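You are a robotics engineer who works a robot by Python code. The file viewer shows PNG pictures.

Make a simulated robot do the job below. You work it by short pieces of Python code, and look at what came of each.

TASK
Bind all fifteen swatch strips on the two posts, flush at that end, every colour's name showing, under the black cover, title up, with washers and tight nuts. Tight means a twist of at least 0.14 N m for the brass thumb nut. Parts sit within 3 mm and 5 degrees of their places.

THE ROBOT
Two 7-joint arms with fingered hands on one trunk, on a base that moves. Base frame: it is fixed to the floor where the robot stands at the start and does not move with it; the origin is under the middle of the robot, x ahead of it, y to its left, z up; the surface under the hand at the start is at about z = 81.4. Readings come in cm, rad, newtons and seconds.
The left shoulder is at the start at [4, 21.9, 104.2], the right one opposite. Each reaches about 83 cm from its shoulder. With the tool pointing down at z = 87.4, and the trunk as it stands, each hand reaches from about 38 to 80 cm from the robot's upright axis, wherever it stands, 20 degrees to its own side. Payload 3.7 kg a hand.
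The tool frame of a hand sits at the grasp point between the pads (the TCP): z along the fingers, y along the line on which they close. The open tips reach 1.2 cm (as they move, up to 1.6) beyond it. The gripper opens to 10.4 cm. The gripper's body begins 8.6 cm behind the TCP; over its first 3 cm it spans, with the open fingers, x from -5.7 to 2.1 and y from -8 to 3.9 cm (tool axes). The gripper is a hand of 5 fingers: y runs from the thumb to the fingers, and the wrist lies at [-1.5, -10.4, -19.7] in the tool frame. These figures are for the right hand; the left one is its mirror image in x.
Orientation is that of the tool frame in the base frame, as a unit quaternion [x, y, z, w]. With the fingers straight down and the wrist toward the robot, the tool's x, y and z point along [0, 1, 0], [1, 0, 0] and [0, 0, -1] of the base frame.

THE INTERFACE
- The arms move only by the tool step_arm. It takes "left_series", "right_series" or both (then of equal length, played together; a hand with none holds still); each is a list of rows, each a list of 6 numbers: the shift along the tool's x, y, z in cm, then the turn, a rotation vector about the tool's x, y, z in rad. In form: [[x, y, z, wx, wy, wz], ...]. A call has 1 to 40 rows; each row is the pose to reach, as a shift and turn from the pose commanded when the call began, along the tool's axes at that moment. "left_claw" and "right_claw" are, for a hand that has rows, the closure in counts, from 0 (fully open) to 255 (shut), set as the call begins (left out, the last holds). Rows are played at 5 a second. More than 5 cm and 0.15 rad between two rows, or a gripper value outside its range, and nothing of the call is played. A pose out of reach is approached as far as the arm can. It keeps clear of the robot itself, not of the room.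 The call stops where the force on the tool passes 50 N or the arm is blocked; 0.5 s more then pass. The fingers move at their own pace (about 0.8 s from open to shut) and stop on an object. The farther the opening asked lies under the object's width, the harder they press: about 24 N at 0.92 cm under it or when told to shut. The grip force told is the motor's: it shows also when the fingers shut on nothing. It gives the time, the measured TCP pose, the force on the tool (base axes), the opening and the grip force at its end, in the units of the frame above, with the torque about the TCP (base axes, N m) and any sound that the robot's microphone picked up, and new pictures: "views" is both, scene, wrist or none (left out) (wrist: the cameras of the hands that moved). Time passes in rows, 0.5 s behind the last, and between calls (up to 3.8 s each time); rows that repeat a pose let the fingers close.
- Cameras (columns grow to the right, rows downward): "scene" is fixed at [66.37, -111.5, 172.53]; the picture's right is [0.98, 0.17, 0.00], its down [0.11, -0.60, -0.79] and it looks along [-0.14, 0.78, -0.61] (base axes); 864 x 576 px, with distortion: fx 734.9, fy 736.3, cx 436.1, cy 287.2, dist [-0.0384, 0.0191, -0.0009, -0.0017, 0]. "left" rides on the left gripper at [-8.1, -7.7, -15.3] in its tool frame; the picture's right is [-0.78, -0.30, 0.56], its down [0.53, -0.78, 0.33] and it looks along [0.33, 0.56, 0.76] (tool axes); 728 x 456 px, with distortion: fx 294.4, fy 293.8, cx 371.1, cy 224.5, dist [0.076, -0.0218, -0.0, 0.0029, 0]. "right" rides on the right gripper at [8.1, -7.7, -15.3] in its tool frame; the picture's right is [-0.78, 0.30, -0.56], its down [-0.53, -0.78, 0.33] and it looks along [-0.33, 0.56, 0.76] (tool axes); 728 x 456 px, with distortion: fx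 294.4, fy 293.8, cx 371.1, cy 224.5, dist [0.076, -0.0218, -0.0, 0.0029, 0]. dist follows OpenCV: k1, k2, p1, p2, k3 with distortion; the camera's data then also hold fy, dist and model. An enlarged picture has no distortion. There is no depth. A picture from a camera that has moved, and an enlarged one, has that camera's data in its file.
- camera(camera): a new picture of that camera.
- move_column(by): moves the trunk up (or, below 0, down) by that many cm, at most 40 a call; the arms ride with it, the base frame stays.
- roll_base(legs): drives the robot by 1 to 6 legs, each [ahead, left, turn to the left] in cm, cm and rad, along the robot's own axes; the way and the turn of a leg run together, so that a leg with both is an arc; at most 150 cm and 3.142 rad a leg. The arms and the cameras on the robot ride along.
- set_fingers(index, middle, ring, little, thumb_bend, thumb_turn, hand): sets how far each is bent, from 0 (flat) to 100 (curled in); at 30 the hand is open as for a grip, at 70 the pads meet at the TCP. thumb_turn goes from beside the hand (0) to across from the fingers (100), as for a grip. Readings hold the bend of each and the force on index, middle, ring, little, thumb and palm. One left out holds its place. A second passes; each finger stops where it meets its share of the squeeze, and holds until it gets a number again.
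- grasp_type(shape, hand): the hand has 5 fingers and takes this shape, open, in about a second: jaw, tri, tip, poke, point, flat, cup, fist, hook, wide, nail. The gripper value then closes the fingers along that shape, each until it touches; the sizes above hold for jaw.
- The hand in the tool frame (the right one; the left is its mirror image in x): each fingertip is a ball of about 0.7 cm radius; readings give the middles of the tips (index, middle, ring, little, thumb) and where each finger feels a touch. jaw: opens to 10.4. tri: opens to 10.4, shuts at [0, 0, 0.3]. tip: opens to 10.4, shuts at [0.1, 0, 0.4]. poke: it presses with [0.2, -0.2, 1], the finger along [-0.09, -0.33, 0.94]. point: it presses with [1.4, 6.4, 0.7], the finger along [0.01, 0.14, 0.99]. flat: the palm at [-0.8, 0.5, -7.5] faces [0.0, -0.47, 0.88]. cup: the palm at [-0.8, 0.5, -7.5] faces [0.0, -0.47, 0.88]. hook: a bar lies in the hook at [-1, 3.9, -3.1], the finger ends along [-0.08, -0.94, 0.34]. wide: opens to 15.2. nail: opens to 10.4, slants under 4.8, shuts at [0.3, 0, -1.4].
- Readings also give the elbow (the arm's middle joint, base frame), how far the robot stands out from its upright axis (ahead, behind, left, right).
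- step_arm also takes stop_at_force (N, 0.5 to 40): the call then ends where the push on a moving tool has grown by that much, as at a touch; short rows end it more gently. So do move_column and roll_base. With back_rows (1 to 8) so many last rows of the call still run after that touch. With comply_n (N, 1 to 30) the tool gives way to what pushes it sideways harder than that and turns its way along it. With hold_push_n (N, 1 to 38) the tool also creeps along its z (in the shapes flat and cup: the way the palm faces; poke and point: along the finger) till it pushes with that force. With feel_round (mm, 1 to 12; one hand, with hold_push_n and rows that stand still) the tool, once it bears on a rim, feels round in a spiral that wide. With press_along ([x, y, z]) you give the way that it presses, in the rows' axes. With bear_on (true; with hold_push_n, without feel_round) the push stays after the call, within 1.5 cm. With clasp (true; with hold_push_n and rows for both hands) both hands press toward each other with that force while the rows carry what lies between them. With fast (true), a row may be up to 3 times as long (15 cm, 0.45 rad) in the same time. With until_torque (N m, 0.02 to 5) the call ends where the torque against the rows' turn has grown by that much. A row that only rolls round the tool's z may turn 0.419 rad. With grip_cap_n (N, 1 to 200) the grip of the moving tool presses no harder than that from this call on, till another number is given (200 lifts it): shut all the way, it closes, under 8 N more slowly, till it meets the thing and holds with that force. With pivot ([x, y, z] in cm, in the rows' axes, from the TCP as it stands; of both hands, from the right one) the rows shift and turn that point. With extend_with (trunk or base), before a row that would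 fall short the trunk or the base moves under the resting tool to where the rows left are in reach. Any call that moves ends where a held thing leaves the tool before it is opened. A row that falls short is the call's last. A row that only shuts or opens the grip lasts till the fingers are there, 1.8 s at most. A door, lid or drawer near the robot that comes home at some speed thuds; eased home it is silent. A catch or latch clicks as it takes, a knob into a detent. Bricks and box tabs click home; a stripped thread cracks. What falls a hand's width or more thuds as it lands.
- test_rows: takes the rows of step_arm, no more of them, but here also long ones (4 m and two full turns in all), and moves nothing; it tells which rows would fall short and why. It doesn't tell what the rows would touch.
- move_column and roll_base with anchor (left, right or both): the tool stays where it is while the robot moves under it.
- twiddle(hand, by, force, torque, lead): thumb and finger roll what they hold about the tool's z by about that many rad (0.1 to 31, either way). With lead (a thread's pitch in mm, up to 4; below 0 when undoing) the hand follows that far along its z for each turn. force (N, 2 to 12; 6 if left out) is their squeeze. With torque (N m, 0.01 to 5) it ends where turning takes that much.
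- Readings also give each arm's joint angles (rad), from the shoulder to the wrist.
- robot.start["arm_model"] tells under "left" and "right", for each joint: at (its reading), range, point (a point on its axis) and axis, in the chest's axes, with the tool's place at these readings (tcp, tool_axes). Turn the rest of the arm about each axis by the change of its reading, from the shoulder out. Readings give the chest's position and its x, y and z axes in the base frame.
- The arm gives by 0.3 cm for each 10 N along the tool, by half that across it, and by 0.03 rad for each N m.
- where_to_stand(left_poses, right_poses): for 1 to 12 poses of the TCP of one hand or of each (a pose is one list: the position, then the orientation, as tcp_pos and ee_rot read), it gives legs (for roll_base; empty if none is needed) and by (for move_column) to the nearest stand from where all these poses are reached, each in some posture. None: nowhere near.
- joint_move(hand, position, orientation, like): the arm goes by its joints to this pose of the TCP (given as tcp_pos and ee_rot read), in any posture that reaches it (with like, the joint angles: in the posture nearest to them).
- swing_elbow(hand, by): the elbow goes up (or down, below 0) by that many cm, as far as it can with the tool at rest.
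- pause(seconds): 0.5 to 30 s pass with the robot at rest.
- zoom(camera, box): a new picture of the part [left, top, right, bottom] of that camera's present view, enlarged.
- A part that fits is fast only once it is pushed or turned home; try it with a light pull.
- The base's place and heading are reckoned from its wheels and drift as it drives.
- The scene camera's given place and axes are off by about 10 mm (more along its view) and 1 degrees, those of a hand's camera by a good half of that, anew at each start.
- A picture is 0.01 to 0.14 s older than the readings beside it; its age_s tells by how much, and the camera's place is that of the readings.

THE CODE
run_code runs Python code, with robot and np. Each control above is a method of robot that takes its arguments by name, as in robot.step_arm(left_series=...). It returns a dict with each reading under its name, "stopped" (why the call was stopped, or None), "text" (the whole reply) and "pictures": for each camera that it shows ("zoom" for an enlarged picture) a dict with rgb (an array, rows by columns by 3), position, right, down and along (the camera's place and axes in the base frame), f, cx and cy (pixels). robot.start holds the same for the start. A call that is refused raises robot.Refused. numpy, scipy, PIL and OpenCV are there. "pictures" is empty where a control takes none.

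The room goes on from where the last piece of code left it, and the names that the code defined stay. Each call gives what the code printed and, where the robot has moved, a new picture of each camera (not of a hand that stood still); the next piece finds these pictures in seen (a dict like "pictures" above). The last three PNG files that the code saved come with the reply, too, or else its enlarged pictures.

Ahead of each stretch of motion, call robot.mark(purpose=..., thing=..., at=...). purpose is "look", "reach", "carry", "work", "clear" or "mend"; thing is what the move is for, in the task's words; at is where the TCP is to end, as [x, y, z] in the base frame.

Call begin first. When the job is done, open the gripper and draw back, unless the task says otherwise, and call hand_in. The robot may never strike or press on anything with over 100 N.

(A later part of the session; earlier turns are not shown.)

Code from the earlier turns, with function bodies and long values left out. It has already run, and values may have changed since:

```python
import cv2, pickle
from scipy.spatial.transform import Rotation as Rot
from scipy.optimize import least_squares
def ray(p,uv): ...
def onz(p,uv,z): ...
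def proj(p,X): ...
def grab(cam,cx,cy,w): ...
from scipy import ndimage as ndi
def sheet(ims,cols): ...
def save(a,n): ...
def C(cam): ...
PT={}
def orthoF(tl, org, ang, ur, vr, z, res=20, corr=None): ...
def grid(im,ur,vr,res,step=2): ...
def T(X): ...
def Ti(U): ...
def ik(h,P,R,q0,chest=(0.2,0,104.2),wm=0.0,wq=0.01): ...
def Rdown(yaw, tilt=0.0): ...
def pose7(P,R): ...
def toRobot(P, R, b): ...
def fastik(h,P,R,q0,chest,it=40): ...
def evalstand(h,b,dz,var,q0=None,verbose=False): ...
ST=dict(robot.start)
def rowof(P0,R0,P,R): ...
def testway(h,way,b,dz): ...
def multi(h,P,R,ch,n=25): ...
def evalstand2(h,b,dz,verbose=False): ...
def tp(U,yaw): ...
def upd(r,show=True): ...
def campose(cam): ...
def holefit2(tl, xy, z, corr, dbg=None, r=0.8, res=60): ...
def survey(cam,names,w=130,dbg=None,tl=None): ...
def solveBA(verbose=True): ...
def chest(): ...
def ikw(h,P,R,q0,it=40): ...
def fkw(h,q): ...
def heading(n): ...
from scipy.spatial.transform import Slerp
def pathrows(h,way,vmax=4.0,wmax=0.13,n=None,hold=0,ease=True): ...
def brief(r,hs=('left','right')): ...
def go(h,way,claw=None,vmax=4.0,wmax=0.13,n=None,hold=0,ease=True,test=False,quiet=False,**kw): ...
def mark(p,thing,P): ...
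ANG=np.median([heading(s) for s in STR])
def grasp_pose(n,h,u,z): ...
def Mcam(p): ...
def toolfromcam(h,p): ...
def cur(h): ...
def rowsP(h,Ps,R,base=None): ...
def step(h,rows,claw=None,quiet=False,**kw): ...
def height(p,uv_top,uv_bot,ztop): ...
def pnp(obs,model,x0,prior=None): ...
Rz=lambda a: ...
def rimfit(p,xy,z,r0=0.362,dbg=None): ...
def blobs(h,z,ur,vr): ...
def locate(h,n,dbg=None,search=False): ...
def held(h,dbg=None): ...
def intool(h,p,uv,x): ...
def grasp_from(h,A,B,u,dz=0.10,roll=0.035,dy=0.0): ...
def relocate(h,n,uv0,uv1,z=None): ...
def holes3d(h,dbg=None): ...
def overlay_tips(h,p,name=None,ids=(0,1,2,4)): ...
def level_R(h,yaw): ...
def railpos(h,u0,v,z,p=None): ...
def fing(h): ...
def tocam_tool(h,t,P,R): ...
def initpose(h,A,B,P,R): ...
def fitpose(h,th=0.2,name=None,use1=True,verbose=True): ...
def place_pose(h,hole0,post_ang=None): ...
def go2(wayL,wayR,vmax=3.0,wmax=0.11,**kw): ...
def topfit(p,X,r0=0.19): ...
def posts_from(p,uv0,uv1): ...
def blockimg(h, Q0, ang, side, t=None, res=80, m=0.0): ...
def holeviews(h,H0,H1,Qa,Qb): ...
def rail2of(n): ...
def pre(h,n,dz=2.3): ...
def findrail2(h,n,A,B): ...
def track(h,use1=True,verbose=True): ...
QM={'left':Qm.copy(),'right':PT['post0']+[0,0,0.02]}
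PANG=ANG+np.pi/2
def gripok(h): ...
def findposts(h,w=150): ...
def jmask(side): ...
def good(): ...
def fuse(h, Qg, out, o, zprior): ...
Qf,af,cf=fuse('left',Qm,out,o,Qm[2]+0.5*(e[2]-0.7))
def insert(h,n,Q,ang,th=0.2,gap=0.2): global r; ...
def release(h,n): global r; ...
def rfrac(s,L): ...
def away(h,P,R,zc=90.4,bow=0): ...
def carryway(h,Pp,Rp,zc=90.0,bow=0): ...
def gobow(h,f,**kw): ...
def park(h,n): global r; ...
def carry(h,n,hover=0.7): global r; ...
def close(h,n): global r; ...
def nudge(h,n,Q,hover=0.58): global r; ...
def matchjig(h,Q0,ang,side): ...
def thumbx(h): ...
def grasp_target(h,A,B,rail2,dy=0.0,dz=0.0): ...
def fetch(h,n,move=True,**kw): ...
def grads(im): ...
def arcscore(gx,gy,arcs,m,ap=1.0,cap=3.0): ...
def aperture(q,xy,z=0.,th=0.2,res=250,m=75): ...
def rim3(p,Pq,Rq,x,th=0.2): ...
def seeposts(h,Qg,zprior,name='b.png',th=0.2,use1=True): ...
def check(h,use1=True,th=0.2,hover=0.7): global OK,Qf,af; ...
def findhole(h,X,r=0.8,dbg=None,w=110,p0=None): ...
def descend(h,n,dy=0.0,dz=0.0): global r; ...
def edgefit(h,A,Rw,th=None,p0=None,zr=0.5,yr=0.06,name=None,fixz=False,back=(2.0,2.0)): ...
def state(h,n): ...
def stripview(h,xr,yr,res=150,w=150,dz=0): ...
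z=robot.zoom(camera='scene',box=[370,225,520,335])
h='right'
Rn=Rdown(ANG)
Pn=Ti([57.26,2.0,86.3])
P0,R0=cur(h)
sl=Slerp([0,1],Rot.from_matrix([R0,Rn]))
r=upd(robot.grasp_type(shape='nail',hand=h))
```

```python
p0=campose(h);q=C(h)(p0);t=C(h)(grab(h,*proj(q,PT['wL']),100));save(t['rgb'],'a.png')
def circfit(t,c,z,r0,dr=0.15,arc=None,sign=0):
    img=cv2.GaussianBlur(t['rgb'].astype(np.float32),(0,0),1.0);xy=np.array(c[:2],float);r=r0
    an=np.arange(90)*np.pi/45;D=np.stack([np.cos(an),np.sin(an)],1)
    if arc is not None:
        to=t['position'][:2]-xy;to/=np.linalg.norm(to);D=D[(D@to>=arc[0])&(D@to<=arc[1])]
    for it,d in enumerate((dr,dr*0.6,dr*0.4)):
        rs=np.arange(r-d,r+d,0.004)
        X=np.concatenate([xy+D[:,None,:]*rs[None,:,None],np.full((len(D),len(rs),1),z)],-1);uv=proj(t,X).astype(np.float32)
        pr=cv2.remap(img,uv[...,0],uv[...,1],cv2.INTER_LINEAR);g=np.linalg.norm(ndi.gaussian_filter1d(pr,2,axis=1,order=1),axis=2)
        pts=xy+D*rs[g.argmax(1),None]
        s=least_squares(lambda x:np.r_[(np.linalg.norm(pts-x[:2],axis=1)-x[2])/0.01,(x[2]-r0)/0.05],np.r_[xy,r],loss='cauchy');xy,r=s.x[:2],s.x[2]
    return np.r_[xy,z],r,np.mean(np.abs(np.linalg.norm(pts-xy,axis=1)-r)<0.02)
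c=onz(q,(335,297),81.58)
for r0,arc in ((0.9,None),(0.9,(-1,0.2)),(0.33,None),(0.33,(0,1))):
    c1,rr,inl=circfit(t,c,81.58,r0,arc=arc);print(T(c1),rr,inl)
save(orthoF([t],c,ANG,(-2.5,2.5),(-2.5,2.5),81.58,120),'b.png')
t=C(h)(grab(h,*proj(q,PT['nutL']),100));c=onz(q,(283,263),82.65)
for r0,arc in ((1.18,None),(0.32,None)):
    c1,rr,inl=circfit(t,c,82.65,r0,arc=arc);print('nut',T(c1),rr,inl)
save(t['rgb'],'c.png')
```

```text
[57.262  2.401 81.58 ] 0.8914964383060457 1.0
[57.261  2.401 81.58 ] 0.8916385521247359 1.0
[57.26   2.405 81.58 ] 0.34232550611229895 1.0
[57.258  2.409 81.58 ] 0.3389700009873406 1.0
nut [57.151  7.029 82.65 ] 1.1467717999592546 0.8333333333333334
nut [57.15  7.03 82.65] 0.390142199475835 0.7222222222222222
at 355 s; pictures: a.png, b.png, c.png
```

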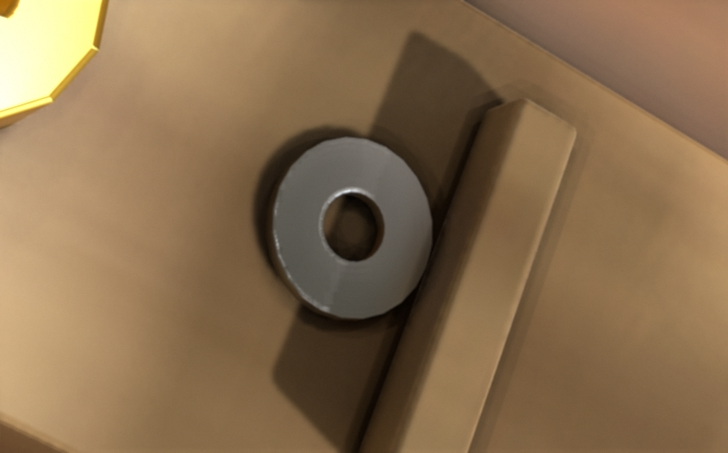

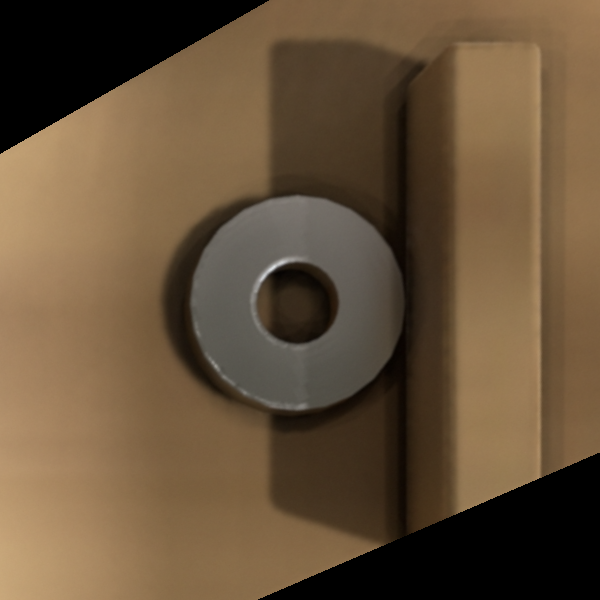

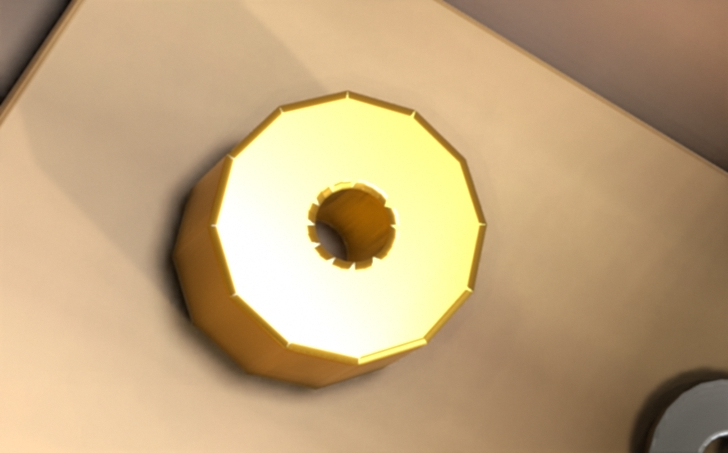

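```python
PT['wL']=circfit(C(h)(grab(h,*proj(q,PT['wL']),100)),Ti([57.26,2.4,81.58]),81.58,0.9)[0]
P0,R0=cur(h);Pn=PT['wL']-Rn@np.array([0.15,0,0]);Pn[2]=83.2;mark('reach','washer',Pn)
r=step(h,rowsP(h,[P0+(Pn-P0)*s for s in (.1,.3,.55,.8,.95,1)],Rn,(P0,R0)),claw=186,stop_at_force=4);fing(h)
print(ST['right_fingertips'])
q=C(h)(campose(h));t=grab(h,*proj(q,PT['wL']+[0,0,0.7]),150);save(t['rgb'],'a.png')
z=robot.zoom(camera='scene',box=[450,230,530,290]);save(z['pictures']['zoom']['rgb'],'b.png')
```

```text
right T [57.26  2.21 83.28] yaw 0.0 z [ 0.003 -0.   ] F [0.0, 0.2, -0.8] M [0.01, 0.02, -0.02] gap 2.7 g 0.0 ff [0.0, 0.0, 0.0, 0.0, 0.0, 0.1]
  bend [72.0, 93.0, 95.0, 96.0, 50.0, 100.0] ff [0.0, 0.0, 0.0, 0.0, 0.0, 0.1] g 0.0 tips [[0.18, 1.9, -1.32], [-2.59, -0.71, -5.59], [0.24, -2.11, -1.59]] touch [] t 356.9
[[0.18, 1.9, -1.32], [-0.93, -0.4, -4.8], [-2.59, -0.71, -5.59], [-3.69, -0.9, -6.22], [0.24, -2.11, -1.59]]
at 357 s; pictures: scene, right, a.png, b.png
```

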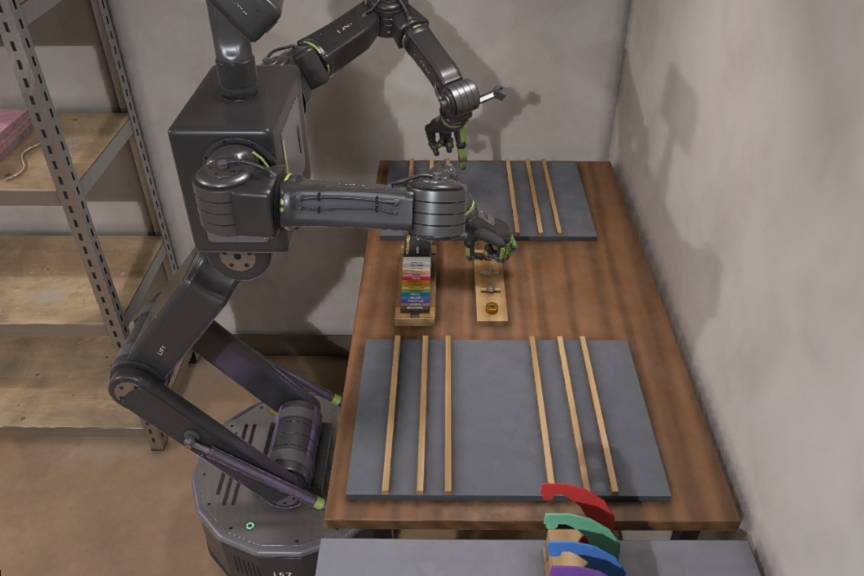

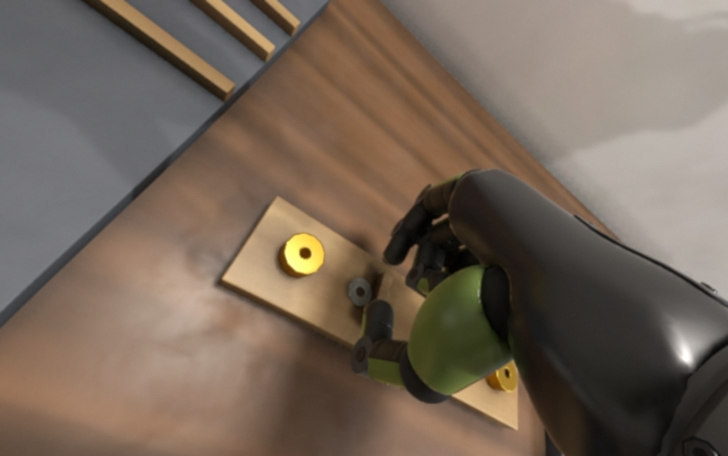

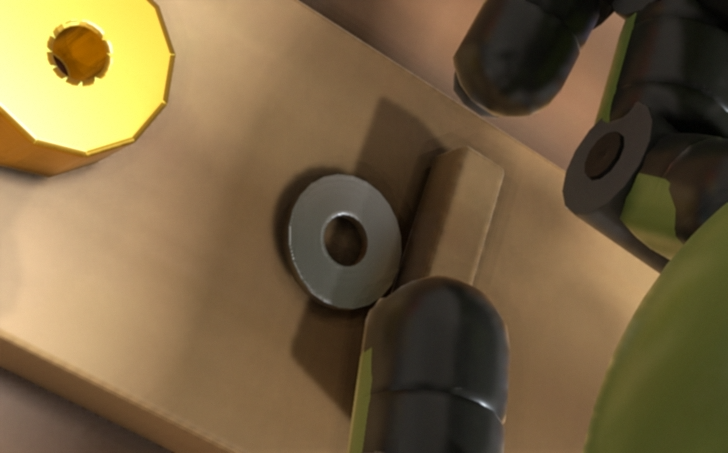

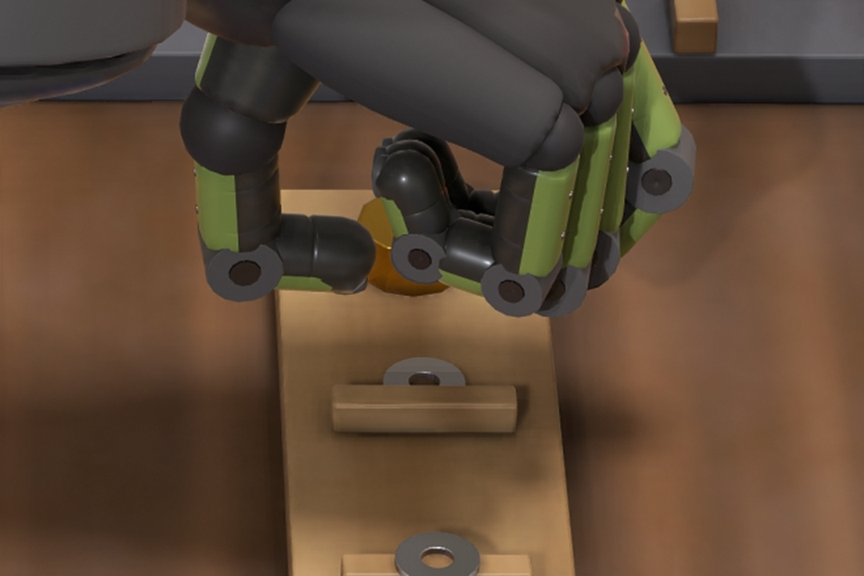

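```python
p0=campose(h);P1,R1=toolfromcam(h,p0);q=C(h)(p0)
t=C(h)(grab(h,*proj(q,PT['wL']+[0,0,1.5]),160))
W,rr,inl=circfit(t,PT['wL'],81.58,0.9,dr=0.3,arc=(-1,0.6));print(T(W),rr,inl,'in tool',R1.T@(W-P1))
tt=tocam_tool(h,t,P1,R1);im=t['rgb'].copy()
for X in np.array(ST['right_fingertips'])[[0,4]]:
    u=proj(tt,X);d=np.linalg.norm(X-tt['position']);cv2.circle(im,tuple(int(x) for x in u),int(0.7/d*tt['f']),(255,0,255),1)
save(im,'a.png')
print(tt['f'],tt['position'])
```

```text
[57.302  2.288 81.58 ] 0.8993359236854588 0.8888888888888888 in tool [0.079 0.041 1.702]
1333.9 [  8.243  -7.124 -14.925]
at 357 s; pictures: a.png
```

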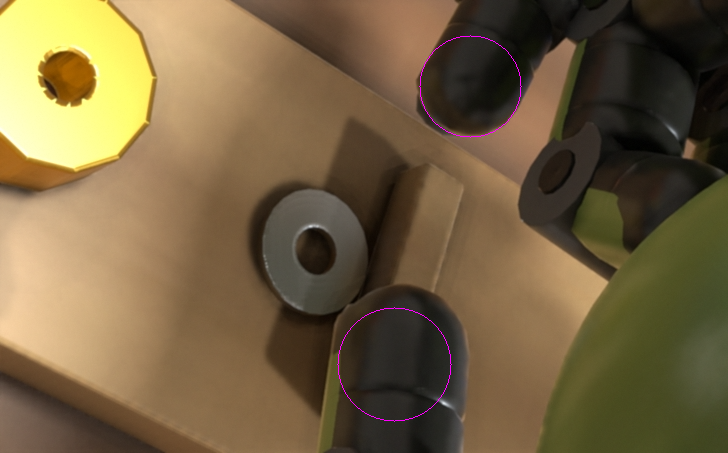

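```python
PT['wL']=W;Pn=W-Rn@np.array([0.17,-0.05,0]);Pn[2]=W[2]-0.16+0.3-0.7
mark('reach','washer',Pn-[0,0,0.3])
d=Pn-P1
r=step(h,rowsP(h,[P1+np.r_[d[:2]*a,d[2]*s] for a,s in ((.5,.15),(1,.4),(1,.65),(1,.87),(1,1))],Rn,(P1,R1)),stop_at_force=3);fing(h)
if not r['stopped']:
    r=step(h,[[0]*6]*4,hold_push_n=3);fing(h)
print(r['text'][:50],r['stopped'],ST['right_fingertips'])
p0=campose(h);P1,R1=toolfromcam(h,p0);q=C(h)(p0)
t=C(h)(grab(h,*proj(q,PT['wL']),130));save(t['rgb'],'a.png')
z=robot.zoom(camera='scene',box=[450,235,530,295]);save(z['pictures']['zoom']['rgb'],'b.png')
```

```text
right T [57.41  2.14 80.99] yaw -0.02 z [-0.007 -0.002] F [-0.3, 0.0, -1.0] M [0.0, 0.01, 0.0] gap 2.79 g 0.1 ff [0.1, 0.1, 0.1, 0.0, 0.0, 0.0]
  bend [71.0, 93.0, 95.0, 96.0, 50.0, 100.0] ff [0.1, 0.1, 0.1, 0.0, 0.0, 0.0] g 0.1 tips [[0.17, 2.05, -1.38], [-2.54, -0.72, -5.49], [0.22, -2.23, -1.51]] touch [] t 358.5
right T [57.4   2.2  80.63] yaw 0.04 z [-0.004 -0.001] F [-0.3, -0.5, 3.8] M [0.04, -0.02, -0.01] gap 2.81 g 0.1 ff [2.7, 0.0, 0.0, 0.1, 0.9, 0.1]
  bend [71.0, 93.0, 95.0, 96.0, 50.0, 100.0] ff [2.7, 0.0, 0.0, 0.1, 0.9, 0.1] g 0.1 tips [[0.17, 2.05, -1.38], [-2.54, -0.72, -5.49], [0.22, -2.23, -1.51]] touch [[0.65, 1.74, -0.82], [0.07, -2.3, -0.73]] t 359.6
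t: 359.6
left_tcp_pos: [44.46, 38.62, 92.92]
left_ None [[0.17, 2.05, -1.38], [-0.89, -0.48, -4.7], [-2.54, -0.72, -5.49], [-3.69, -0.9, -6.22], [0.22, -2.23, -1.51]]
at 360 s; pictures: scene, right, a.png, b.png
```

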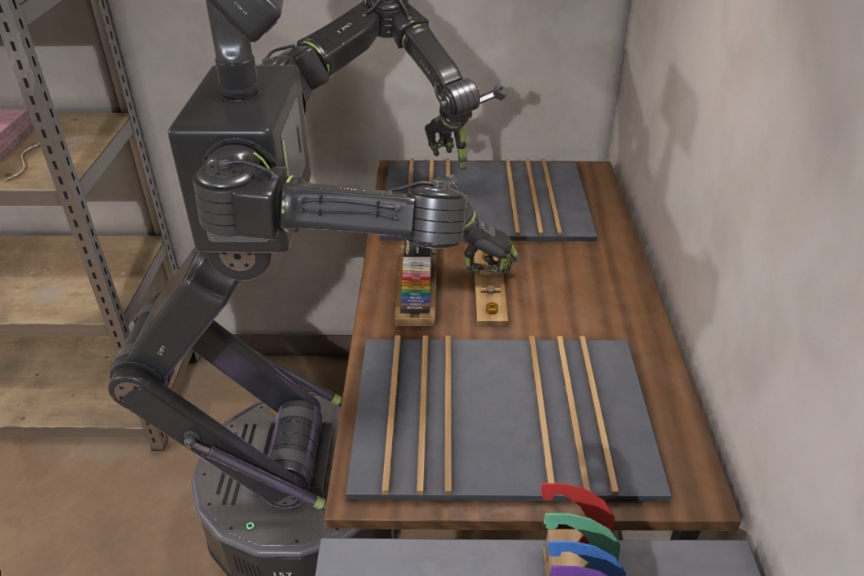

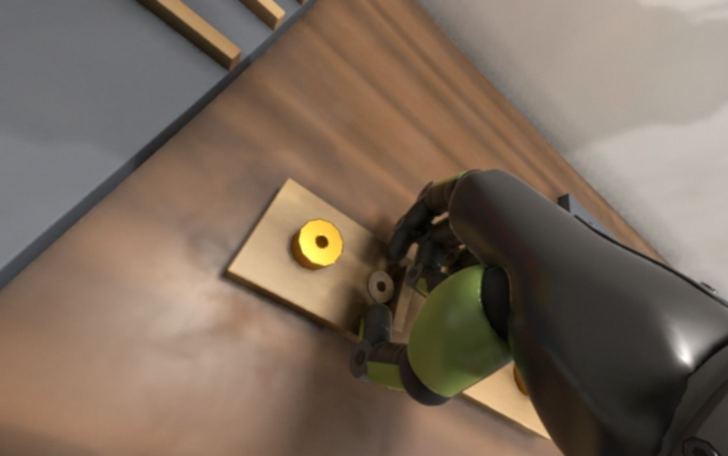

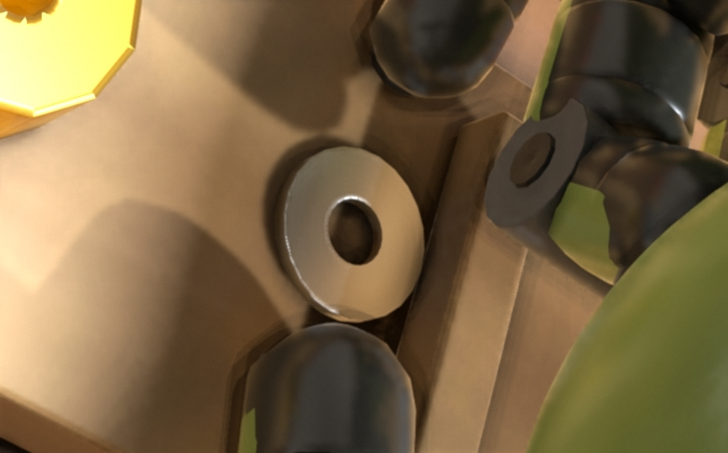

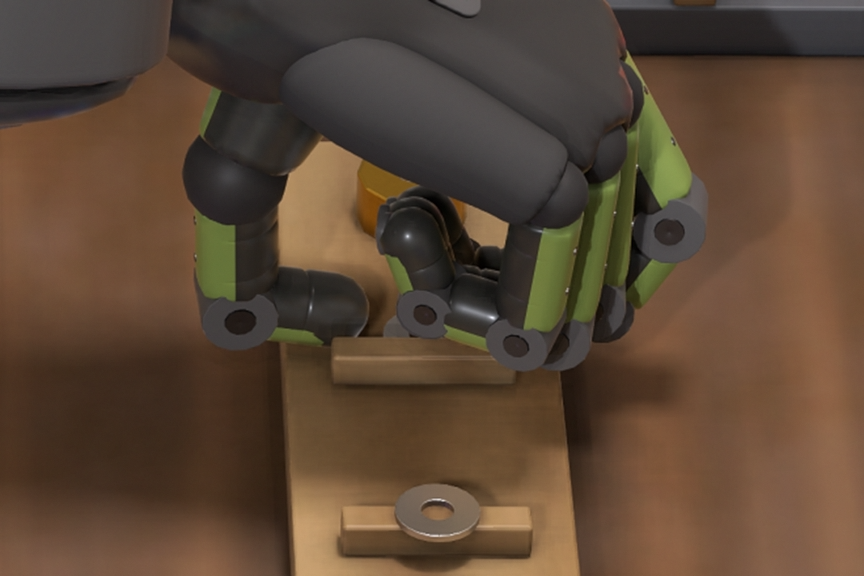

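```python
mark('reach','washer',P1)
r=step(h,[[0]*6]*5,claw=255,grip_cap_n=5,hold_push_n=3);fing(h)
print(r['stopped'],ST['right_fingertips'])
p0=campose(h);P1,R1=toolfromcam(h,p0);q=C(h)(p0)
t=C(h)(grab(h,*proj(q,PT['wL']),110));save(t['rgb'],'a.png')
```

```text
right T [57.4   2.25 80.69] yaw 0.1 z [-0.006 -0.001] F [0.7, -0.6, 2.9] M [0.0, -0.04, 0.0] gap 1.28 g 5.1 ff [8.2, 0.0, 0.1, 0.1, 6.0, 0.0]
  bend [74.0, 95.0, 97.0, 98.0, 50.0, 100.0] ff [8.2, 0.0, 0.1, 0.1, 6.0, 0.0] g 5.1 tips [[0.34, 1.37, -1.37], [-2.49, -0.78, -5.89], [0.33, -1.52, -1.44]] touch [[0.37, 0.99, -0.67], [0.24, -1.0, -0.72]] t 361.1
None [[0.34, 1.37, -1.37], [-0.94, -0.39, -5.14], [-2.49, -0.78, -5.89], [-3.7, -0.82, -6.48], [0.33, -1.52, -1.44]]
at 361 s; pictures: scene, right, a.png
```

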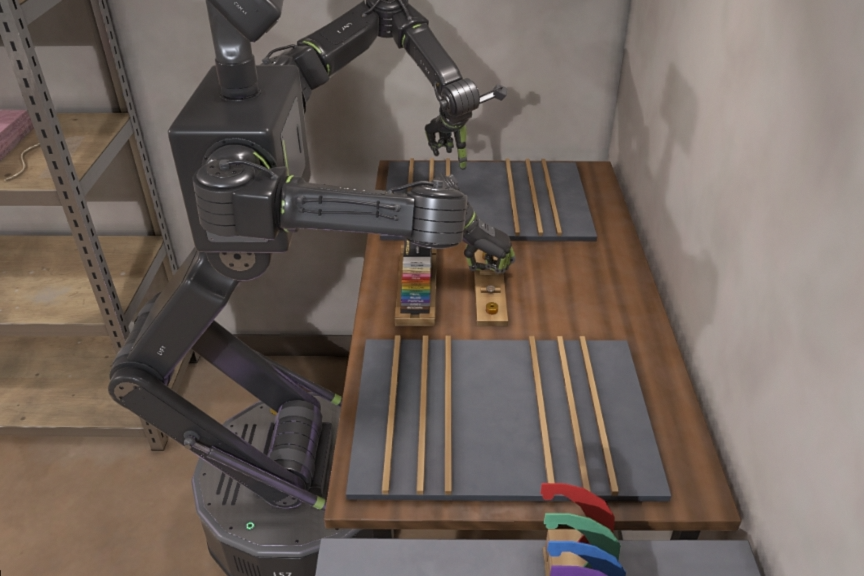

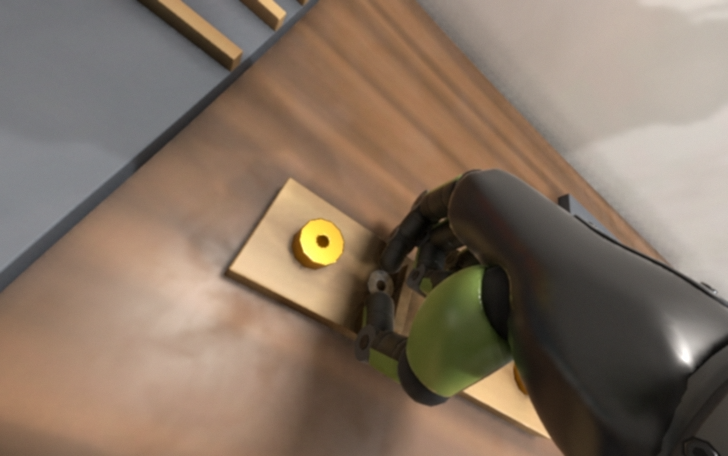

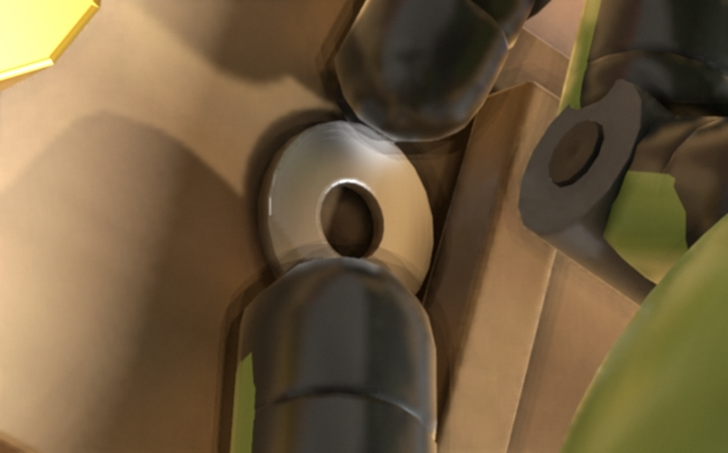

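```python
def ringfit(h,X0,n0=(0,0,1.),r_out=0.9,r_in=0.34,name='a.png',w=90,zprior=0.06,tprior=0.3,maskfn=None):
    """pose of a held ring in the tool frame from its outer and inner top rims"""
    p0=campose(h);P1,R1=toolfromcam(h,p0);q=tocam_tool(h,C(h)(p0),P1,R1)
    t=tocam_tool(h,C(h)(grab(h,*proj(q,X0),w)),P1,R1);img=cv2.GaussianBlur(t['rgb'].astype(np.float32),(0,0),1.0)
    an=np.arange(72)*np.pi/36;D=np.stack([np.cos(an),np.sin(an),0*an],1)
    R0=Rot.align_vectors([n0],[[0,0,1.]])[0]
    def un(x): return np.array(X0)+x[:3],(Rot.from_rotvec([x[3],x[4],0])*R0).as_matrix()
    tips=np.array(ST[h+'_fingertips'])[[0,4]];o=t['position']
    def vis(X):
        ok=np.ones(len(X),bool);d=X-o;L=np.linalg.norm(d,axis=1);d=d/L[:,None]
        for c,rad in ((tips[0],0.76),(tips[1]+[0,0.1,0],0.9),(tips[1]-[0,0.7,0],0.9),(tips[1]-[0,1.4,0],0.9)):
            s=d@(c-o);ok&=~((np.linalg.norm(o+d*s[:,None]-c,axis=1)<rad)&(s<L+0.3))
        return ok
    x=np.zeros(5)
    for dd in (0.16,0.1,0.06,0.04):
        c,Rm=un(x);pts=[];rads=[]
        for r0 in (r_out,r_in):
            Dw=D@Rm.T;Dw=Dw[vis(c+Dw*r0)];rs=np.arange(r0-dd,r0+dd,0.004)
            if len(Dw)==0: continue
            uv=proj(t,c+Dw[:,None]*rs[None,:,None]).astype(np.float32);pr=cv2.remap(img,uv[...,0],uv[...,1],cv2.INTER_LINEAR)
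            g=np.linalg.norm(ndi.gaussian_filter1d(pr,2,axis=1,order=1),axis=2);k=g.argmax(1)
            pts+=list(uv[np.arange(len(k)),k]);rads+=[r0]*len(k)
        rays=np.array([ray(t,u)[1] for u in pts]);rads=np.array(rads)
        def res(x):
            c,Rm=un(x);nn=Rm[:,2];X=o+rays*(((c-o)@nn)/(rays@nn))[:,None];return np.linalg.norm(X-c,axis=1)-rads
        s=least_squares(lambda x:np.r_[res(x)/0.015,x[2]/zprior*3,x[3:]/tprior],x,loss='cauchy');x=s.x
    c,Rm=un(x);im=t['rgb'].copy()
    for r0 in (r_out,r_in):
        for u in proj(t,c+D@Rm.T*r0): cv2.circle(im,(int(round(u[0])),int(round(u[1]))),1,(255,0,255),-1)
    save(im,name);print('ring',c.round(3),'normal',Rm[:,2].round(3),'inl %.2f of %d'%(np.mean(np.abs(res(x))<0.02),len(rads)))
    return c,Rm[:,2]
Wc,Wn=ringfit(h,[0.25,0.0,-0.88],name='b.png',tprior=0.005,zprior=0.2)
mark('carry','washer',Ti([42.2,7.5,86.8]))
r=step(h,[[0,0,-z,0,0,0] for z in (.4,1.2,2.0,2.8)]);fing(h)
Wc2,Wn2=ringfit(h,Wc,Wn)
```

```text
ring [ 0.182 -0.084 -0.86 ] normal [-0.     0.001  1.   ] inl 0.99 of 89
right T [57.38  2.14 83.32] yaw 0.07 z [-0.007 -0.003] F [0.1, -0.4, 0.5] M [0.01, 0.0, 0.02] gap 1.17 g 2.7 ff [3.4, 0.0, 0.0, 0.0, 3.3, 0.1]
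  bend [74.0, 98.0, 99.0, 100.0, 50.0, 100.0] ff [3.4, 0.0, 0.0, 0.0, 3.3, 0.1] g 2.7 tips [[0.3, 1.23, -1.28], [-2.56, -0.66, -6.08], [0.25, -1.43, -1.33]] touch [[0.09, 0.77, -0.84], [0.19, -1.03, -0.72]] t 362.4
ring [ 0.211 -0.08  -0.859] normal [0.016 0.03  0.999] inl 0.84 of 81
at 362 s; pictures: scene, right, b.png, a.png
```

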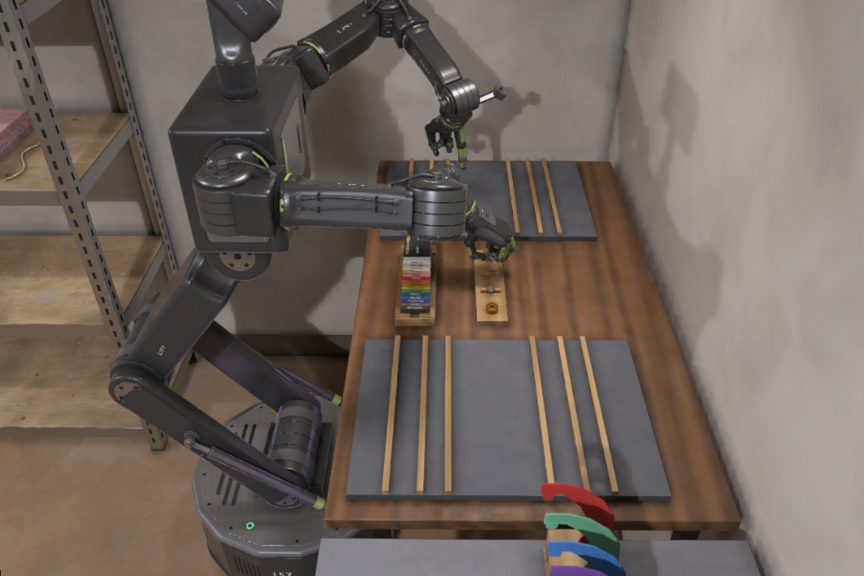

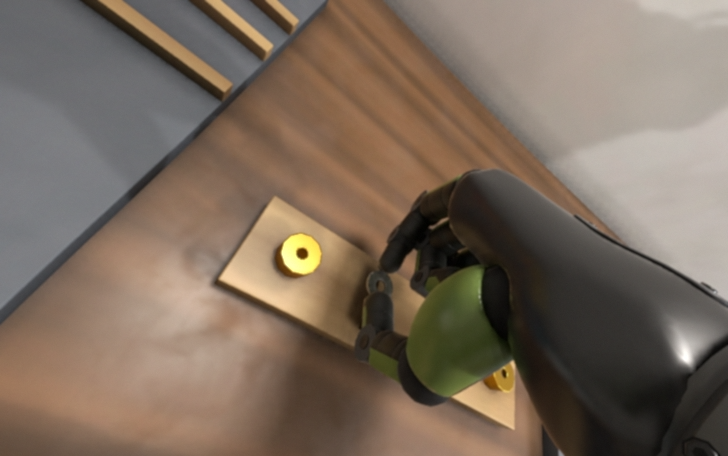

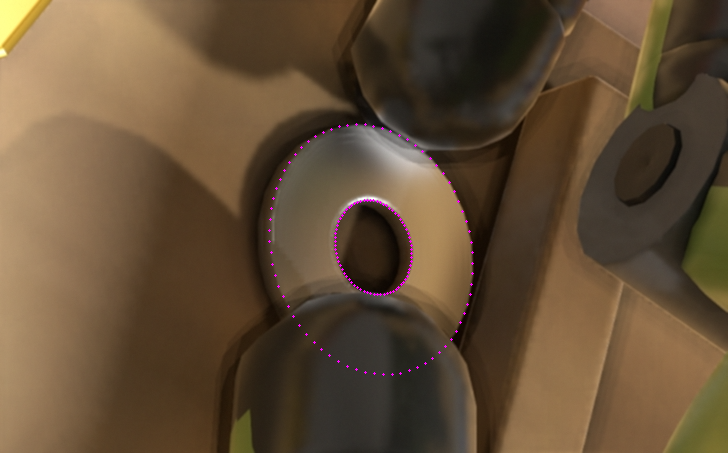

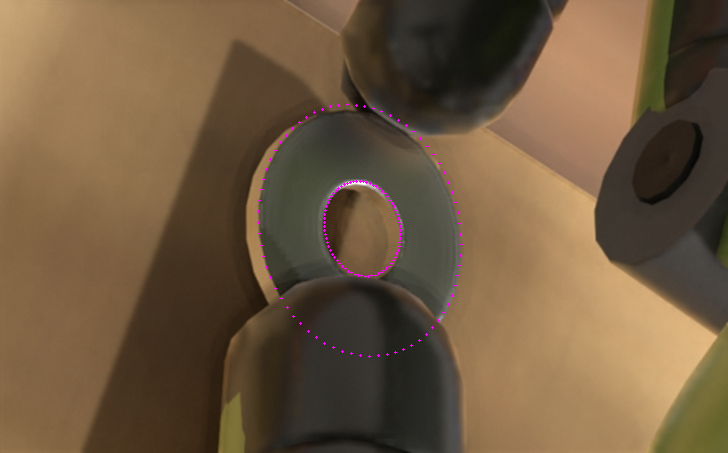

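```python
dq=np.array([np.cos(PANG),np.sin(PANG),0]);print(T(Qf),T(QM[h]))
Q0=(Qf+QM[h])/2;Q1=Q0-4.797*dq
Wc=Wc2
P0,R0=cur(h);Pp=Q1+[0,0,1.9]-Rn@Wc;mark('carry','washer',Pp)
def wway(P0,R0,Pp,Rp,bow=0,zc=88.8):
    sl=Slerp([0,1],Rot.from_matrix([R0,Rp]));w=[]
    for s,z in ((0.08,P0[2]+(zc-P0[2])*0.45),(0.3,zc-0.4),(0.65,zc+0.2),(0.93,Pp[2]+0.5)):
        X=P0+(Pp-P0)*s;X[2]=z;w.append((X,sl(s).as_matrix()))
    return w+[(Pp,Rp)]
r=go(h,wway(P0,R0,Pp,Rn),vmax=2.6,test=True);fing(h)
Wc2,Wn2=ringfit(h,Wc,Wn2,w=110)
```

```text
[42.191  7.81  86.782] [42.191  7.661 86.872]
right T [42.16  3.   87.91] yaw -0.13 z [-0.001  0.004] F [-1.0, 0.6, -0.7] M [-0.01, -0.03, -0.01] gap 1.17 g 3.4 ff [3.1, 0.0, 0.0, 0.1, 3.2, 0.0]
  bend [74.0, 98.0, 99.0, 100.0, 50.0, 100.0] ff [3.1, 0.0, 0.0, 0.1, 3.2, 0.0] g 3.4 tips [[0.3, 1.23, -1.28], [-2.56, -0.66, -6.08], [0.25, -1.43, -1.33]] touch [[0.19, 0.82, -0.71], [0.24, -1.06, -0.64]] t 364.4
ring [ 0.222 -0.1   -0.858] normal [ 0.015 -0.004  1.   ] inl 0.97 of 79
at 364 s; pictures: scene, right, a.png
```

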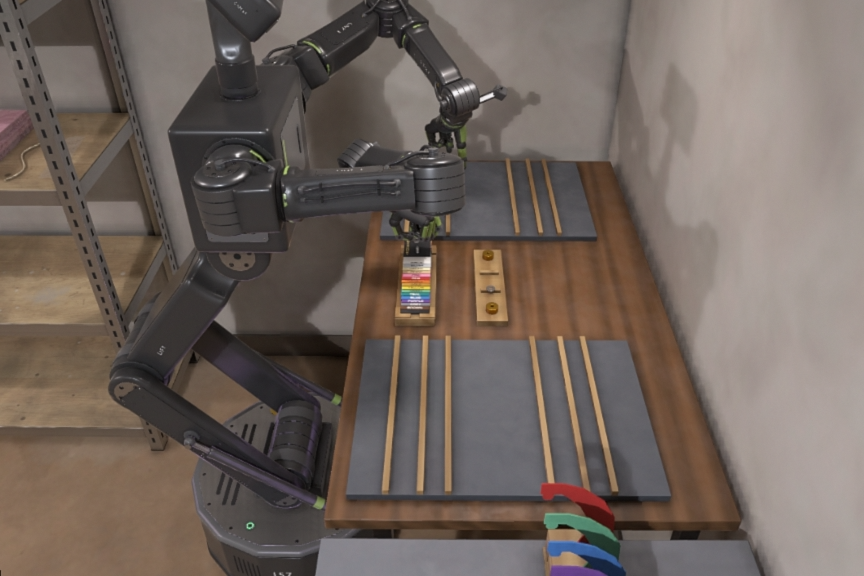

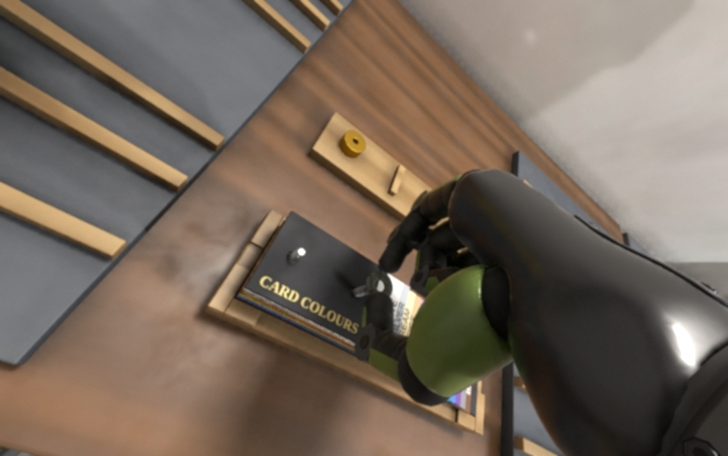

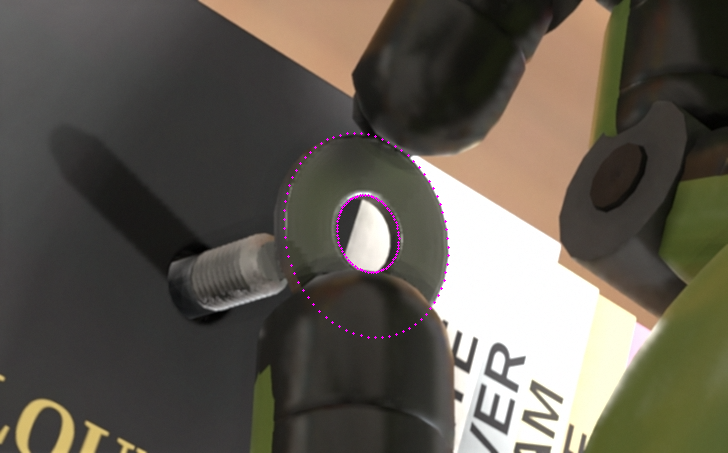

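```python
p0=campose(h);P1,R1=toolfromcam(h,p0);q=C(h)(p0)
t0=C(h)(grab(h,*proj(q,Q0),70));t1=C(h)(grab(h,*proj(q,Q1),70))
ims=[orthoF([t],Q,ANG,(-1,1),(-1,1),Q[2],200) for t,Q in ((t0,Q0),(t1,Q1))]
save(sheet([(255*(i/255.)**0.7).astype(np.uint8) for i in ims],2),'a.png');print(T(P1+R1@Wc2),T(Q1),T(q['position']))
```

```text
[42.058  3.214 88.772] [42.191  2.939 86.827] [ 35.065  11.194 102.876]
at 364 s; pictures: a.png
```

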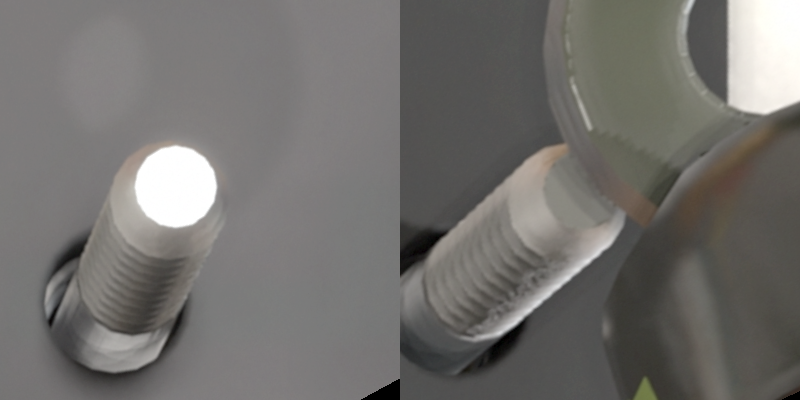

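```python
def flatfit(t,X,arc=(-1,1),r0=0.198,dr=0.05):
    img=cv2.GaussianBlur(t['rgb'].astype(np.float32),(0,0),0.8);xy=np.array(X[:2],float);z=X[2]
    an=np.arange(72)*np.pi/36;D=np.stack([np.cos(an),np.sin(an)],1);to=t['position'][:2]-xy;to/=np.linalg.norm(to);D=D[(D@to>=arc[0])&(D@to<=arc[1])]
    for it in range(4):
        rs=np.arange(r0-dr,r0+dr,0.002);uv=proj(t,np.concatenate([xy+D[:,None,:]*rs[None,:,None],np.full((len(D),len(rs),1),z)],-1)).astype(np.float32)
        g=np.linalg.norm(ndi.gaussian_filter1d(cv2.remap(img,uv[...,0],uv[...,1],cv2.INTER_LINEAR),3,axis=1,order=1),axis=2);pts=xy+D*rs[g.argmax(1)][:,None]
        s=least_squares(lambda x:np.r_[(np.linalg.norm(pts-x[:2],axis=1)-x[2])/0.005,(x[2]-r0)/0.002],np.r_[xy,r0],loss='cauchy');xy=s.x[:2]
    return np.r_[xy,z],s.x[2],np.mean(np.abs(np.linalg.norm(pts-xy,axis=1)-s.x[2])<0.01)
a,ra,ia=flatfit(t0,Q0+Ti([.07,.12,0]));b,rb,ib=flatfit(t1,Q1+Ti([.07,.085,0]),arc=(0.05,1))
o=q['position'];k=4.797/np.linalg.norm(a-b);QA,QB=o+(a-o)*k,o+(b-o)*k
print(T(a),ra,ia,T(b),rb,ib,k,T(QA),T(QB),np.arctan2(*(QA-QB)[[1,0]])-PANG)
TH=0.24;tt,d,rad,inl=None,None,None,None
def coverdepth(h,QA,p0):
    A1,Re=edgefit(h,QA-[0,0,1.23],Rz(PANG),th=0.24,p0=p0,zr=0.4,yr=0.03,name='b.png',back=(4,4));return A1
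print(T(coverdepth(h,QA,p0)));TH=0.2
```

```text
[42.257  7.856 86.827] 0.20365705779836288 1.0 [42.241  3.022 86.827] 0.19912788715506724 0.8857142857142857 0.9923087459240734 [42.202  7.882 86.951] [42.186  3.085 86.951] -0.00324578753189253
  edges: dz 0.290 yaw -0.0020 [0.79 2.16 4.58 2.88 3.82]
[42.081  7.938 86.011]
at 364 s; pictures: b.png
```

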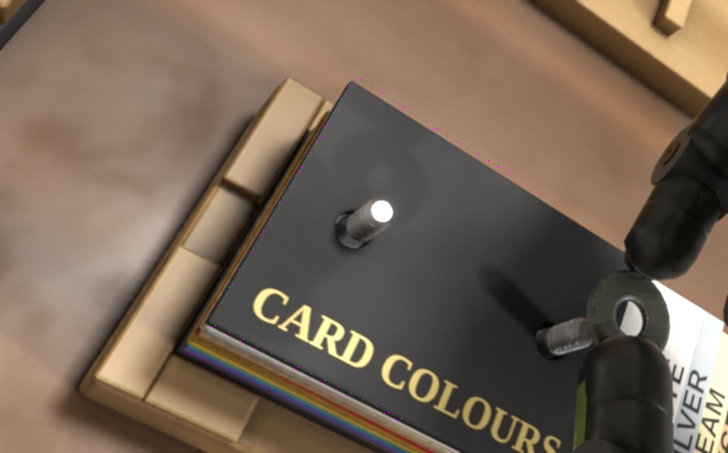

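```python
Wc=Wc2;PA2=np.arctan2(*(QA-QB)[[1,0]]);dq2=np.array([np.cos(PANG-0.002),np.sin(PANG-0.002),0])
Pp=QB+[0,0,0.5]-Rn@Wc;mark('carry','washer',QB-[0,0,1.0]-Rn@Wc);d=Pp-P1
r=step(h,rowsP(h,[P1+np.r_[d[:2]*a_,d[2]*s] for a_,s in ((.7,.3),(1,.75),(1,1))],Rn,(P1,R1)),stop_at_force=2)
def sight(h,QA,name='a.png',arc1=(-1,0.0)):
    global p0,P1,R1,q,t0,t1
    p0=campose(h);P1,R1=toolfromcam(h,p0);q=C(h)(p0);QB=QA-4.797*dq2
    t0=C(h)(grab(h,*proj(q,QA),70));t1=C(h)(grab(h,*proj(q,QB),70))
    ims=[orthoF([t],Q,ANG,(-1,1),(-1,1),Q[2],200) for t,Q in ((t0,QA),(t1,QB))]
    save(sheet([(255*(i/255.)**0.7).astype(np.uint8) for i in ims],2),name)
Wc2,Wn2=ringfit(h,Wc,Wn2,w=110,name='b.png');sight(h,QA)
print(T(P1+R1@Wc2))
```

```text
right T [42.39  2.7  86.56] yaw 0.09 z [0.    0.003] F [-0.3, 0.3, 0.3] M [0.0, -0.01, 0.01] gap 1.17 g 2.9 ff [3.2, 0.0, 0.0, 0.0, 3.2, 0.0]
ring [ 0.22  -0.096 -0.856] normal [ 0.007 -0.001  1.   ] inl 0.97 of 80
[42.29   2.917 87.42 ]
at 365 s; pictures: scene, right, b.png, a.png
```

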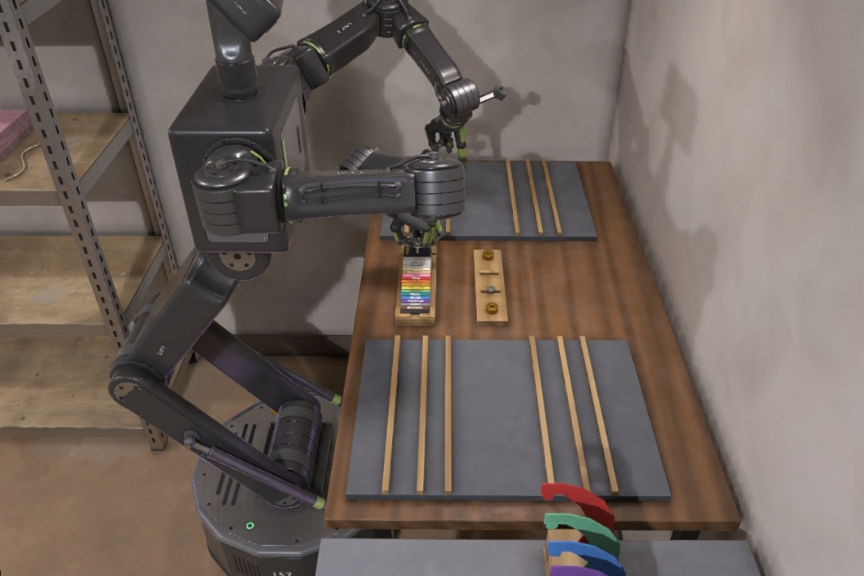

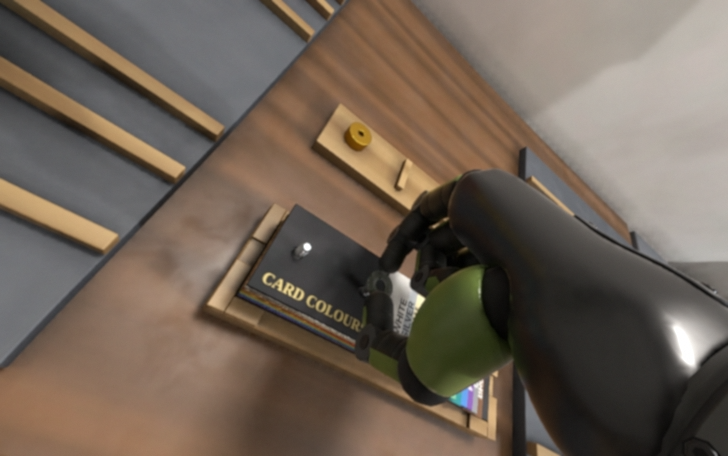

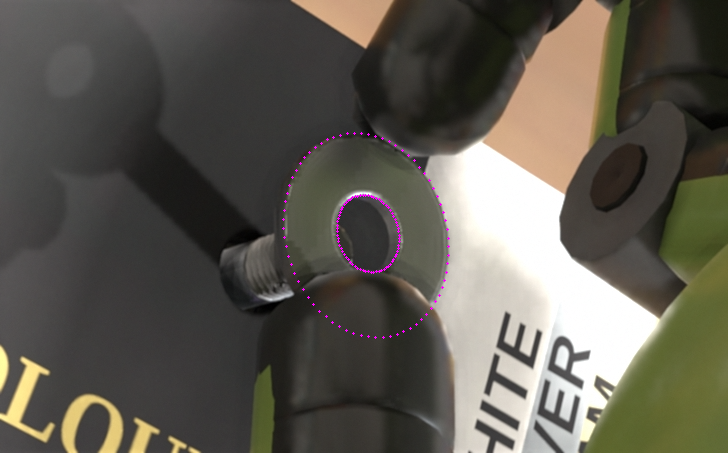

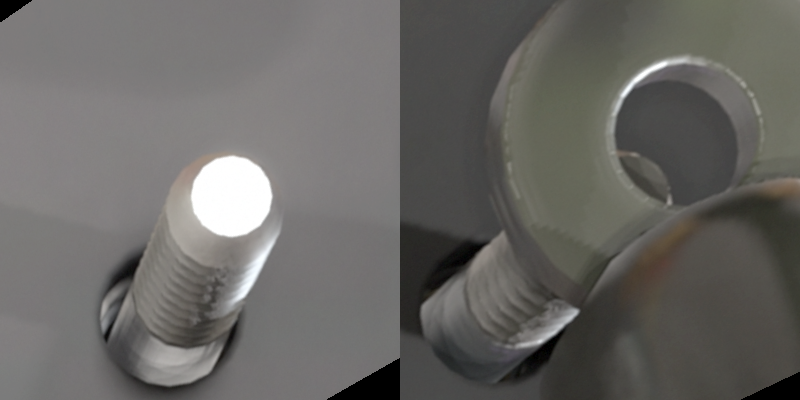

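```python
Qt=Ti([42.245,2.93,86.91]);Pp=Qt-Rn@Wc2;z0=P1[2]-Pp[2]
mark('carry','washer',Pp-[0,0,1.1])
r=step(h,rowsP(h,[Pp+[0,0,z] for z in (0.35,0.2,0.05,-0.15,-0.45,-0.75,-0.98,-1.1)],Rn,(P1,R1)),stop_at_force=2.5);fing(h)
q=C(h)(campose(h));t=grab(h,*proj(q,Qt-[0,0,0.7]),110);save(t['rgb'],'a.png')
```

```text
STOPPED: stopped in row 8 (right hand): the held thing left the tool; the commanded pose is now the measured one
right T [42.34  2.69 85.13] yaw 0.02 z [ 0.001 -0.007] F [-0.8, 0.5, 2.4] M [0.02, 0.02, -0.02] gap 0.34 g 3.1 ff [0.0, 0.0, 0.0, 0.1, 1.2, 0.0]
['stopped in row 8 (right hand): the held thing left the tool; the commanded pose is now the measured one']
  bend [75.0, 95.0, 95.0, 96.0, 50.0, 100.0] ff [0.0, 0.0, 0.0, 0.1, 1.2, 0.0] g 3.1 tips [[0.42, 0.93, -1.29], [-2.46, -0.66, -5.63], [0.27, -1.06, -1.42]] touch [[0.12, -0.49, -1.43]] t 367.5
at 368 s; pictures: scene, right, a.png
```

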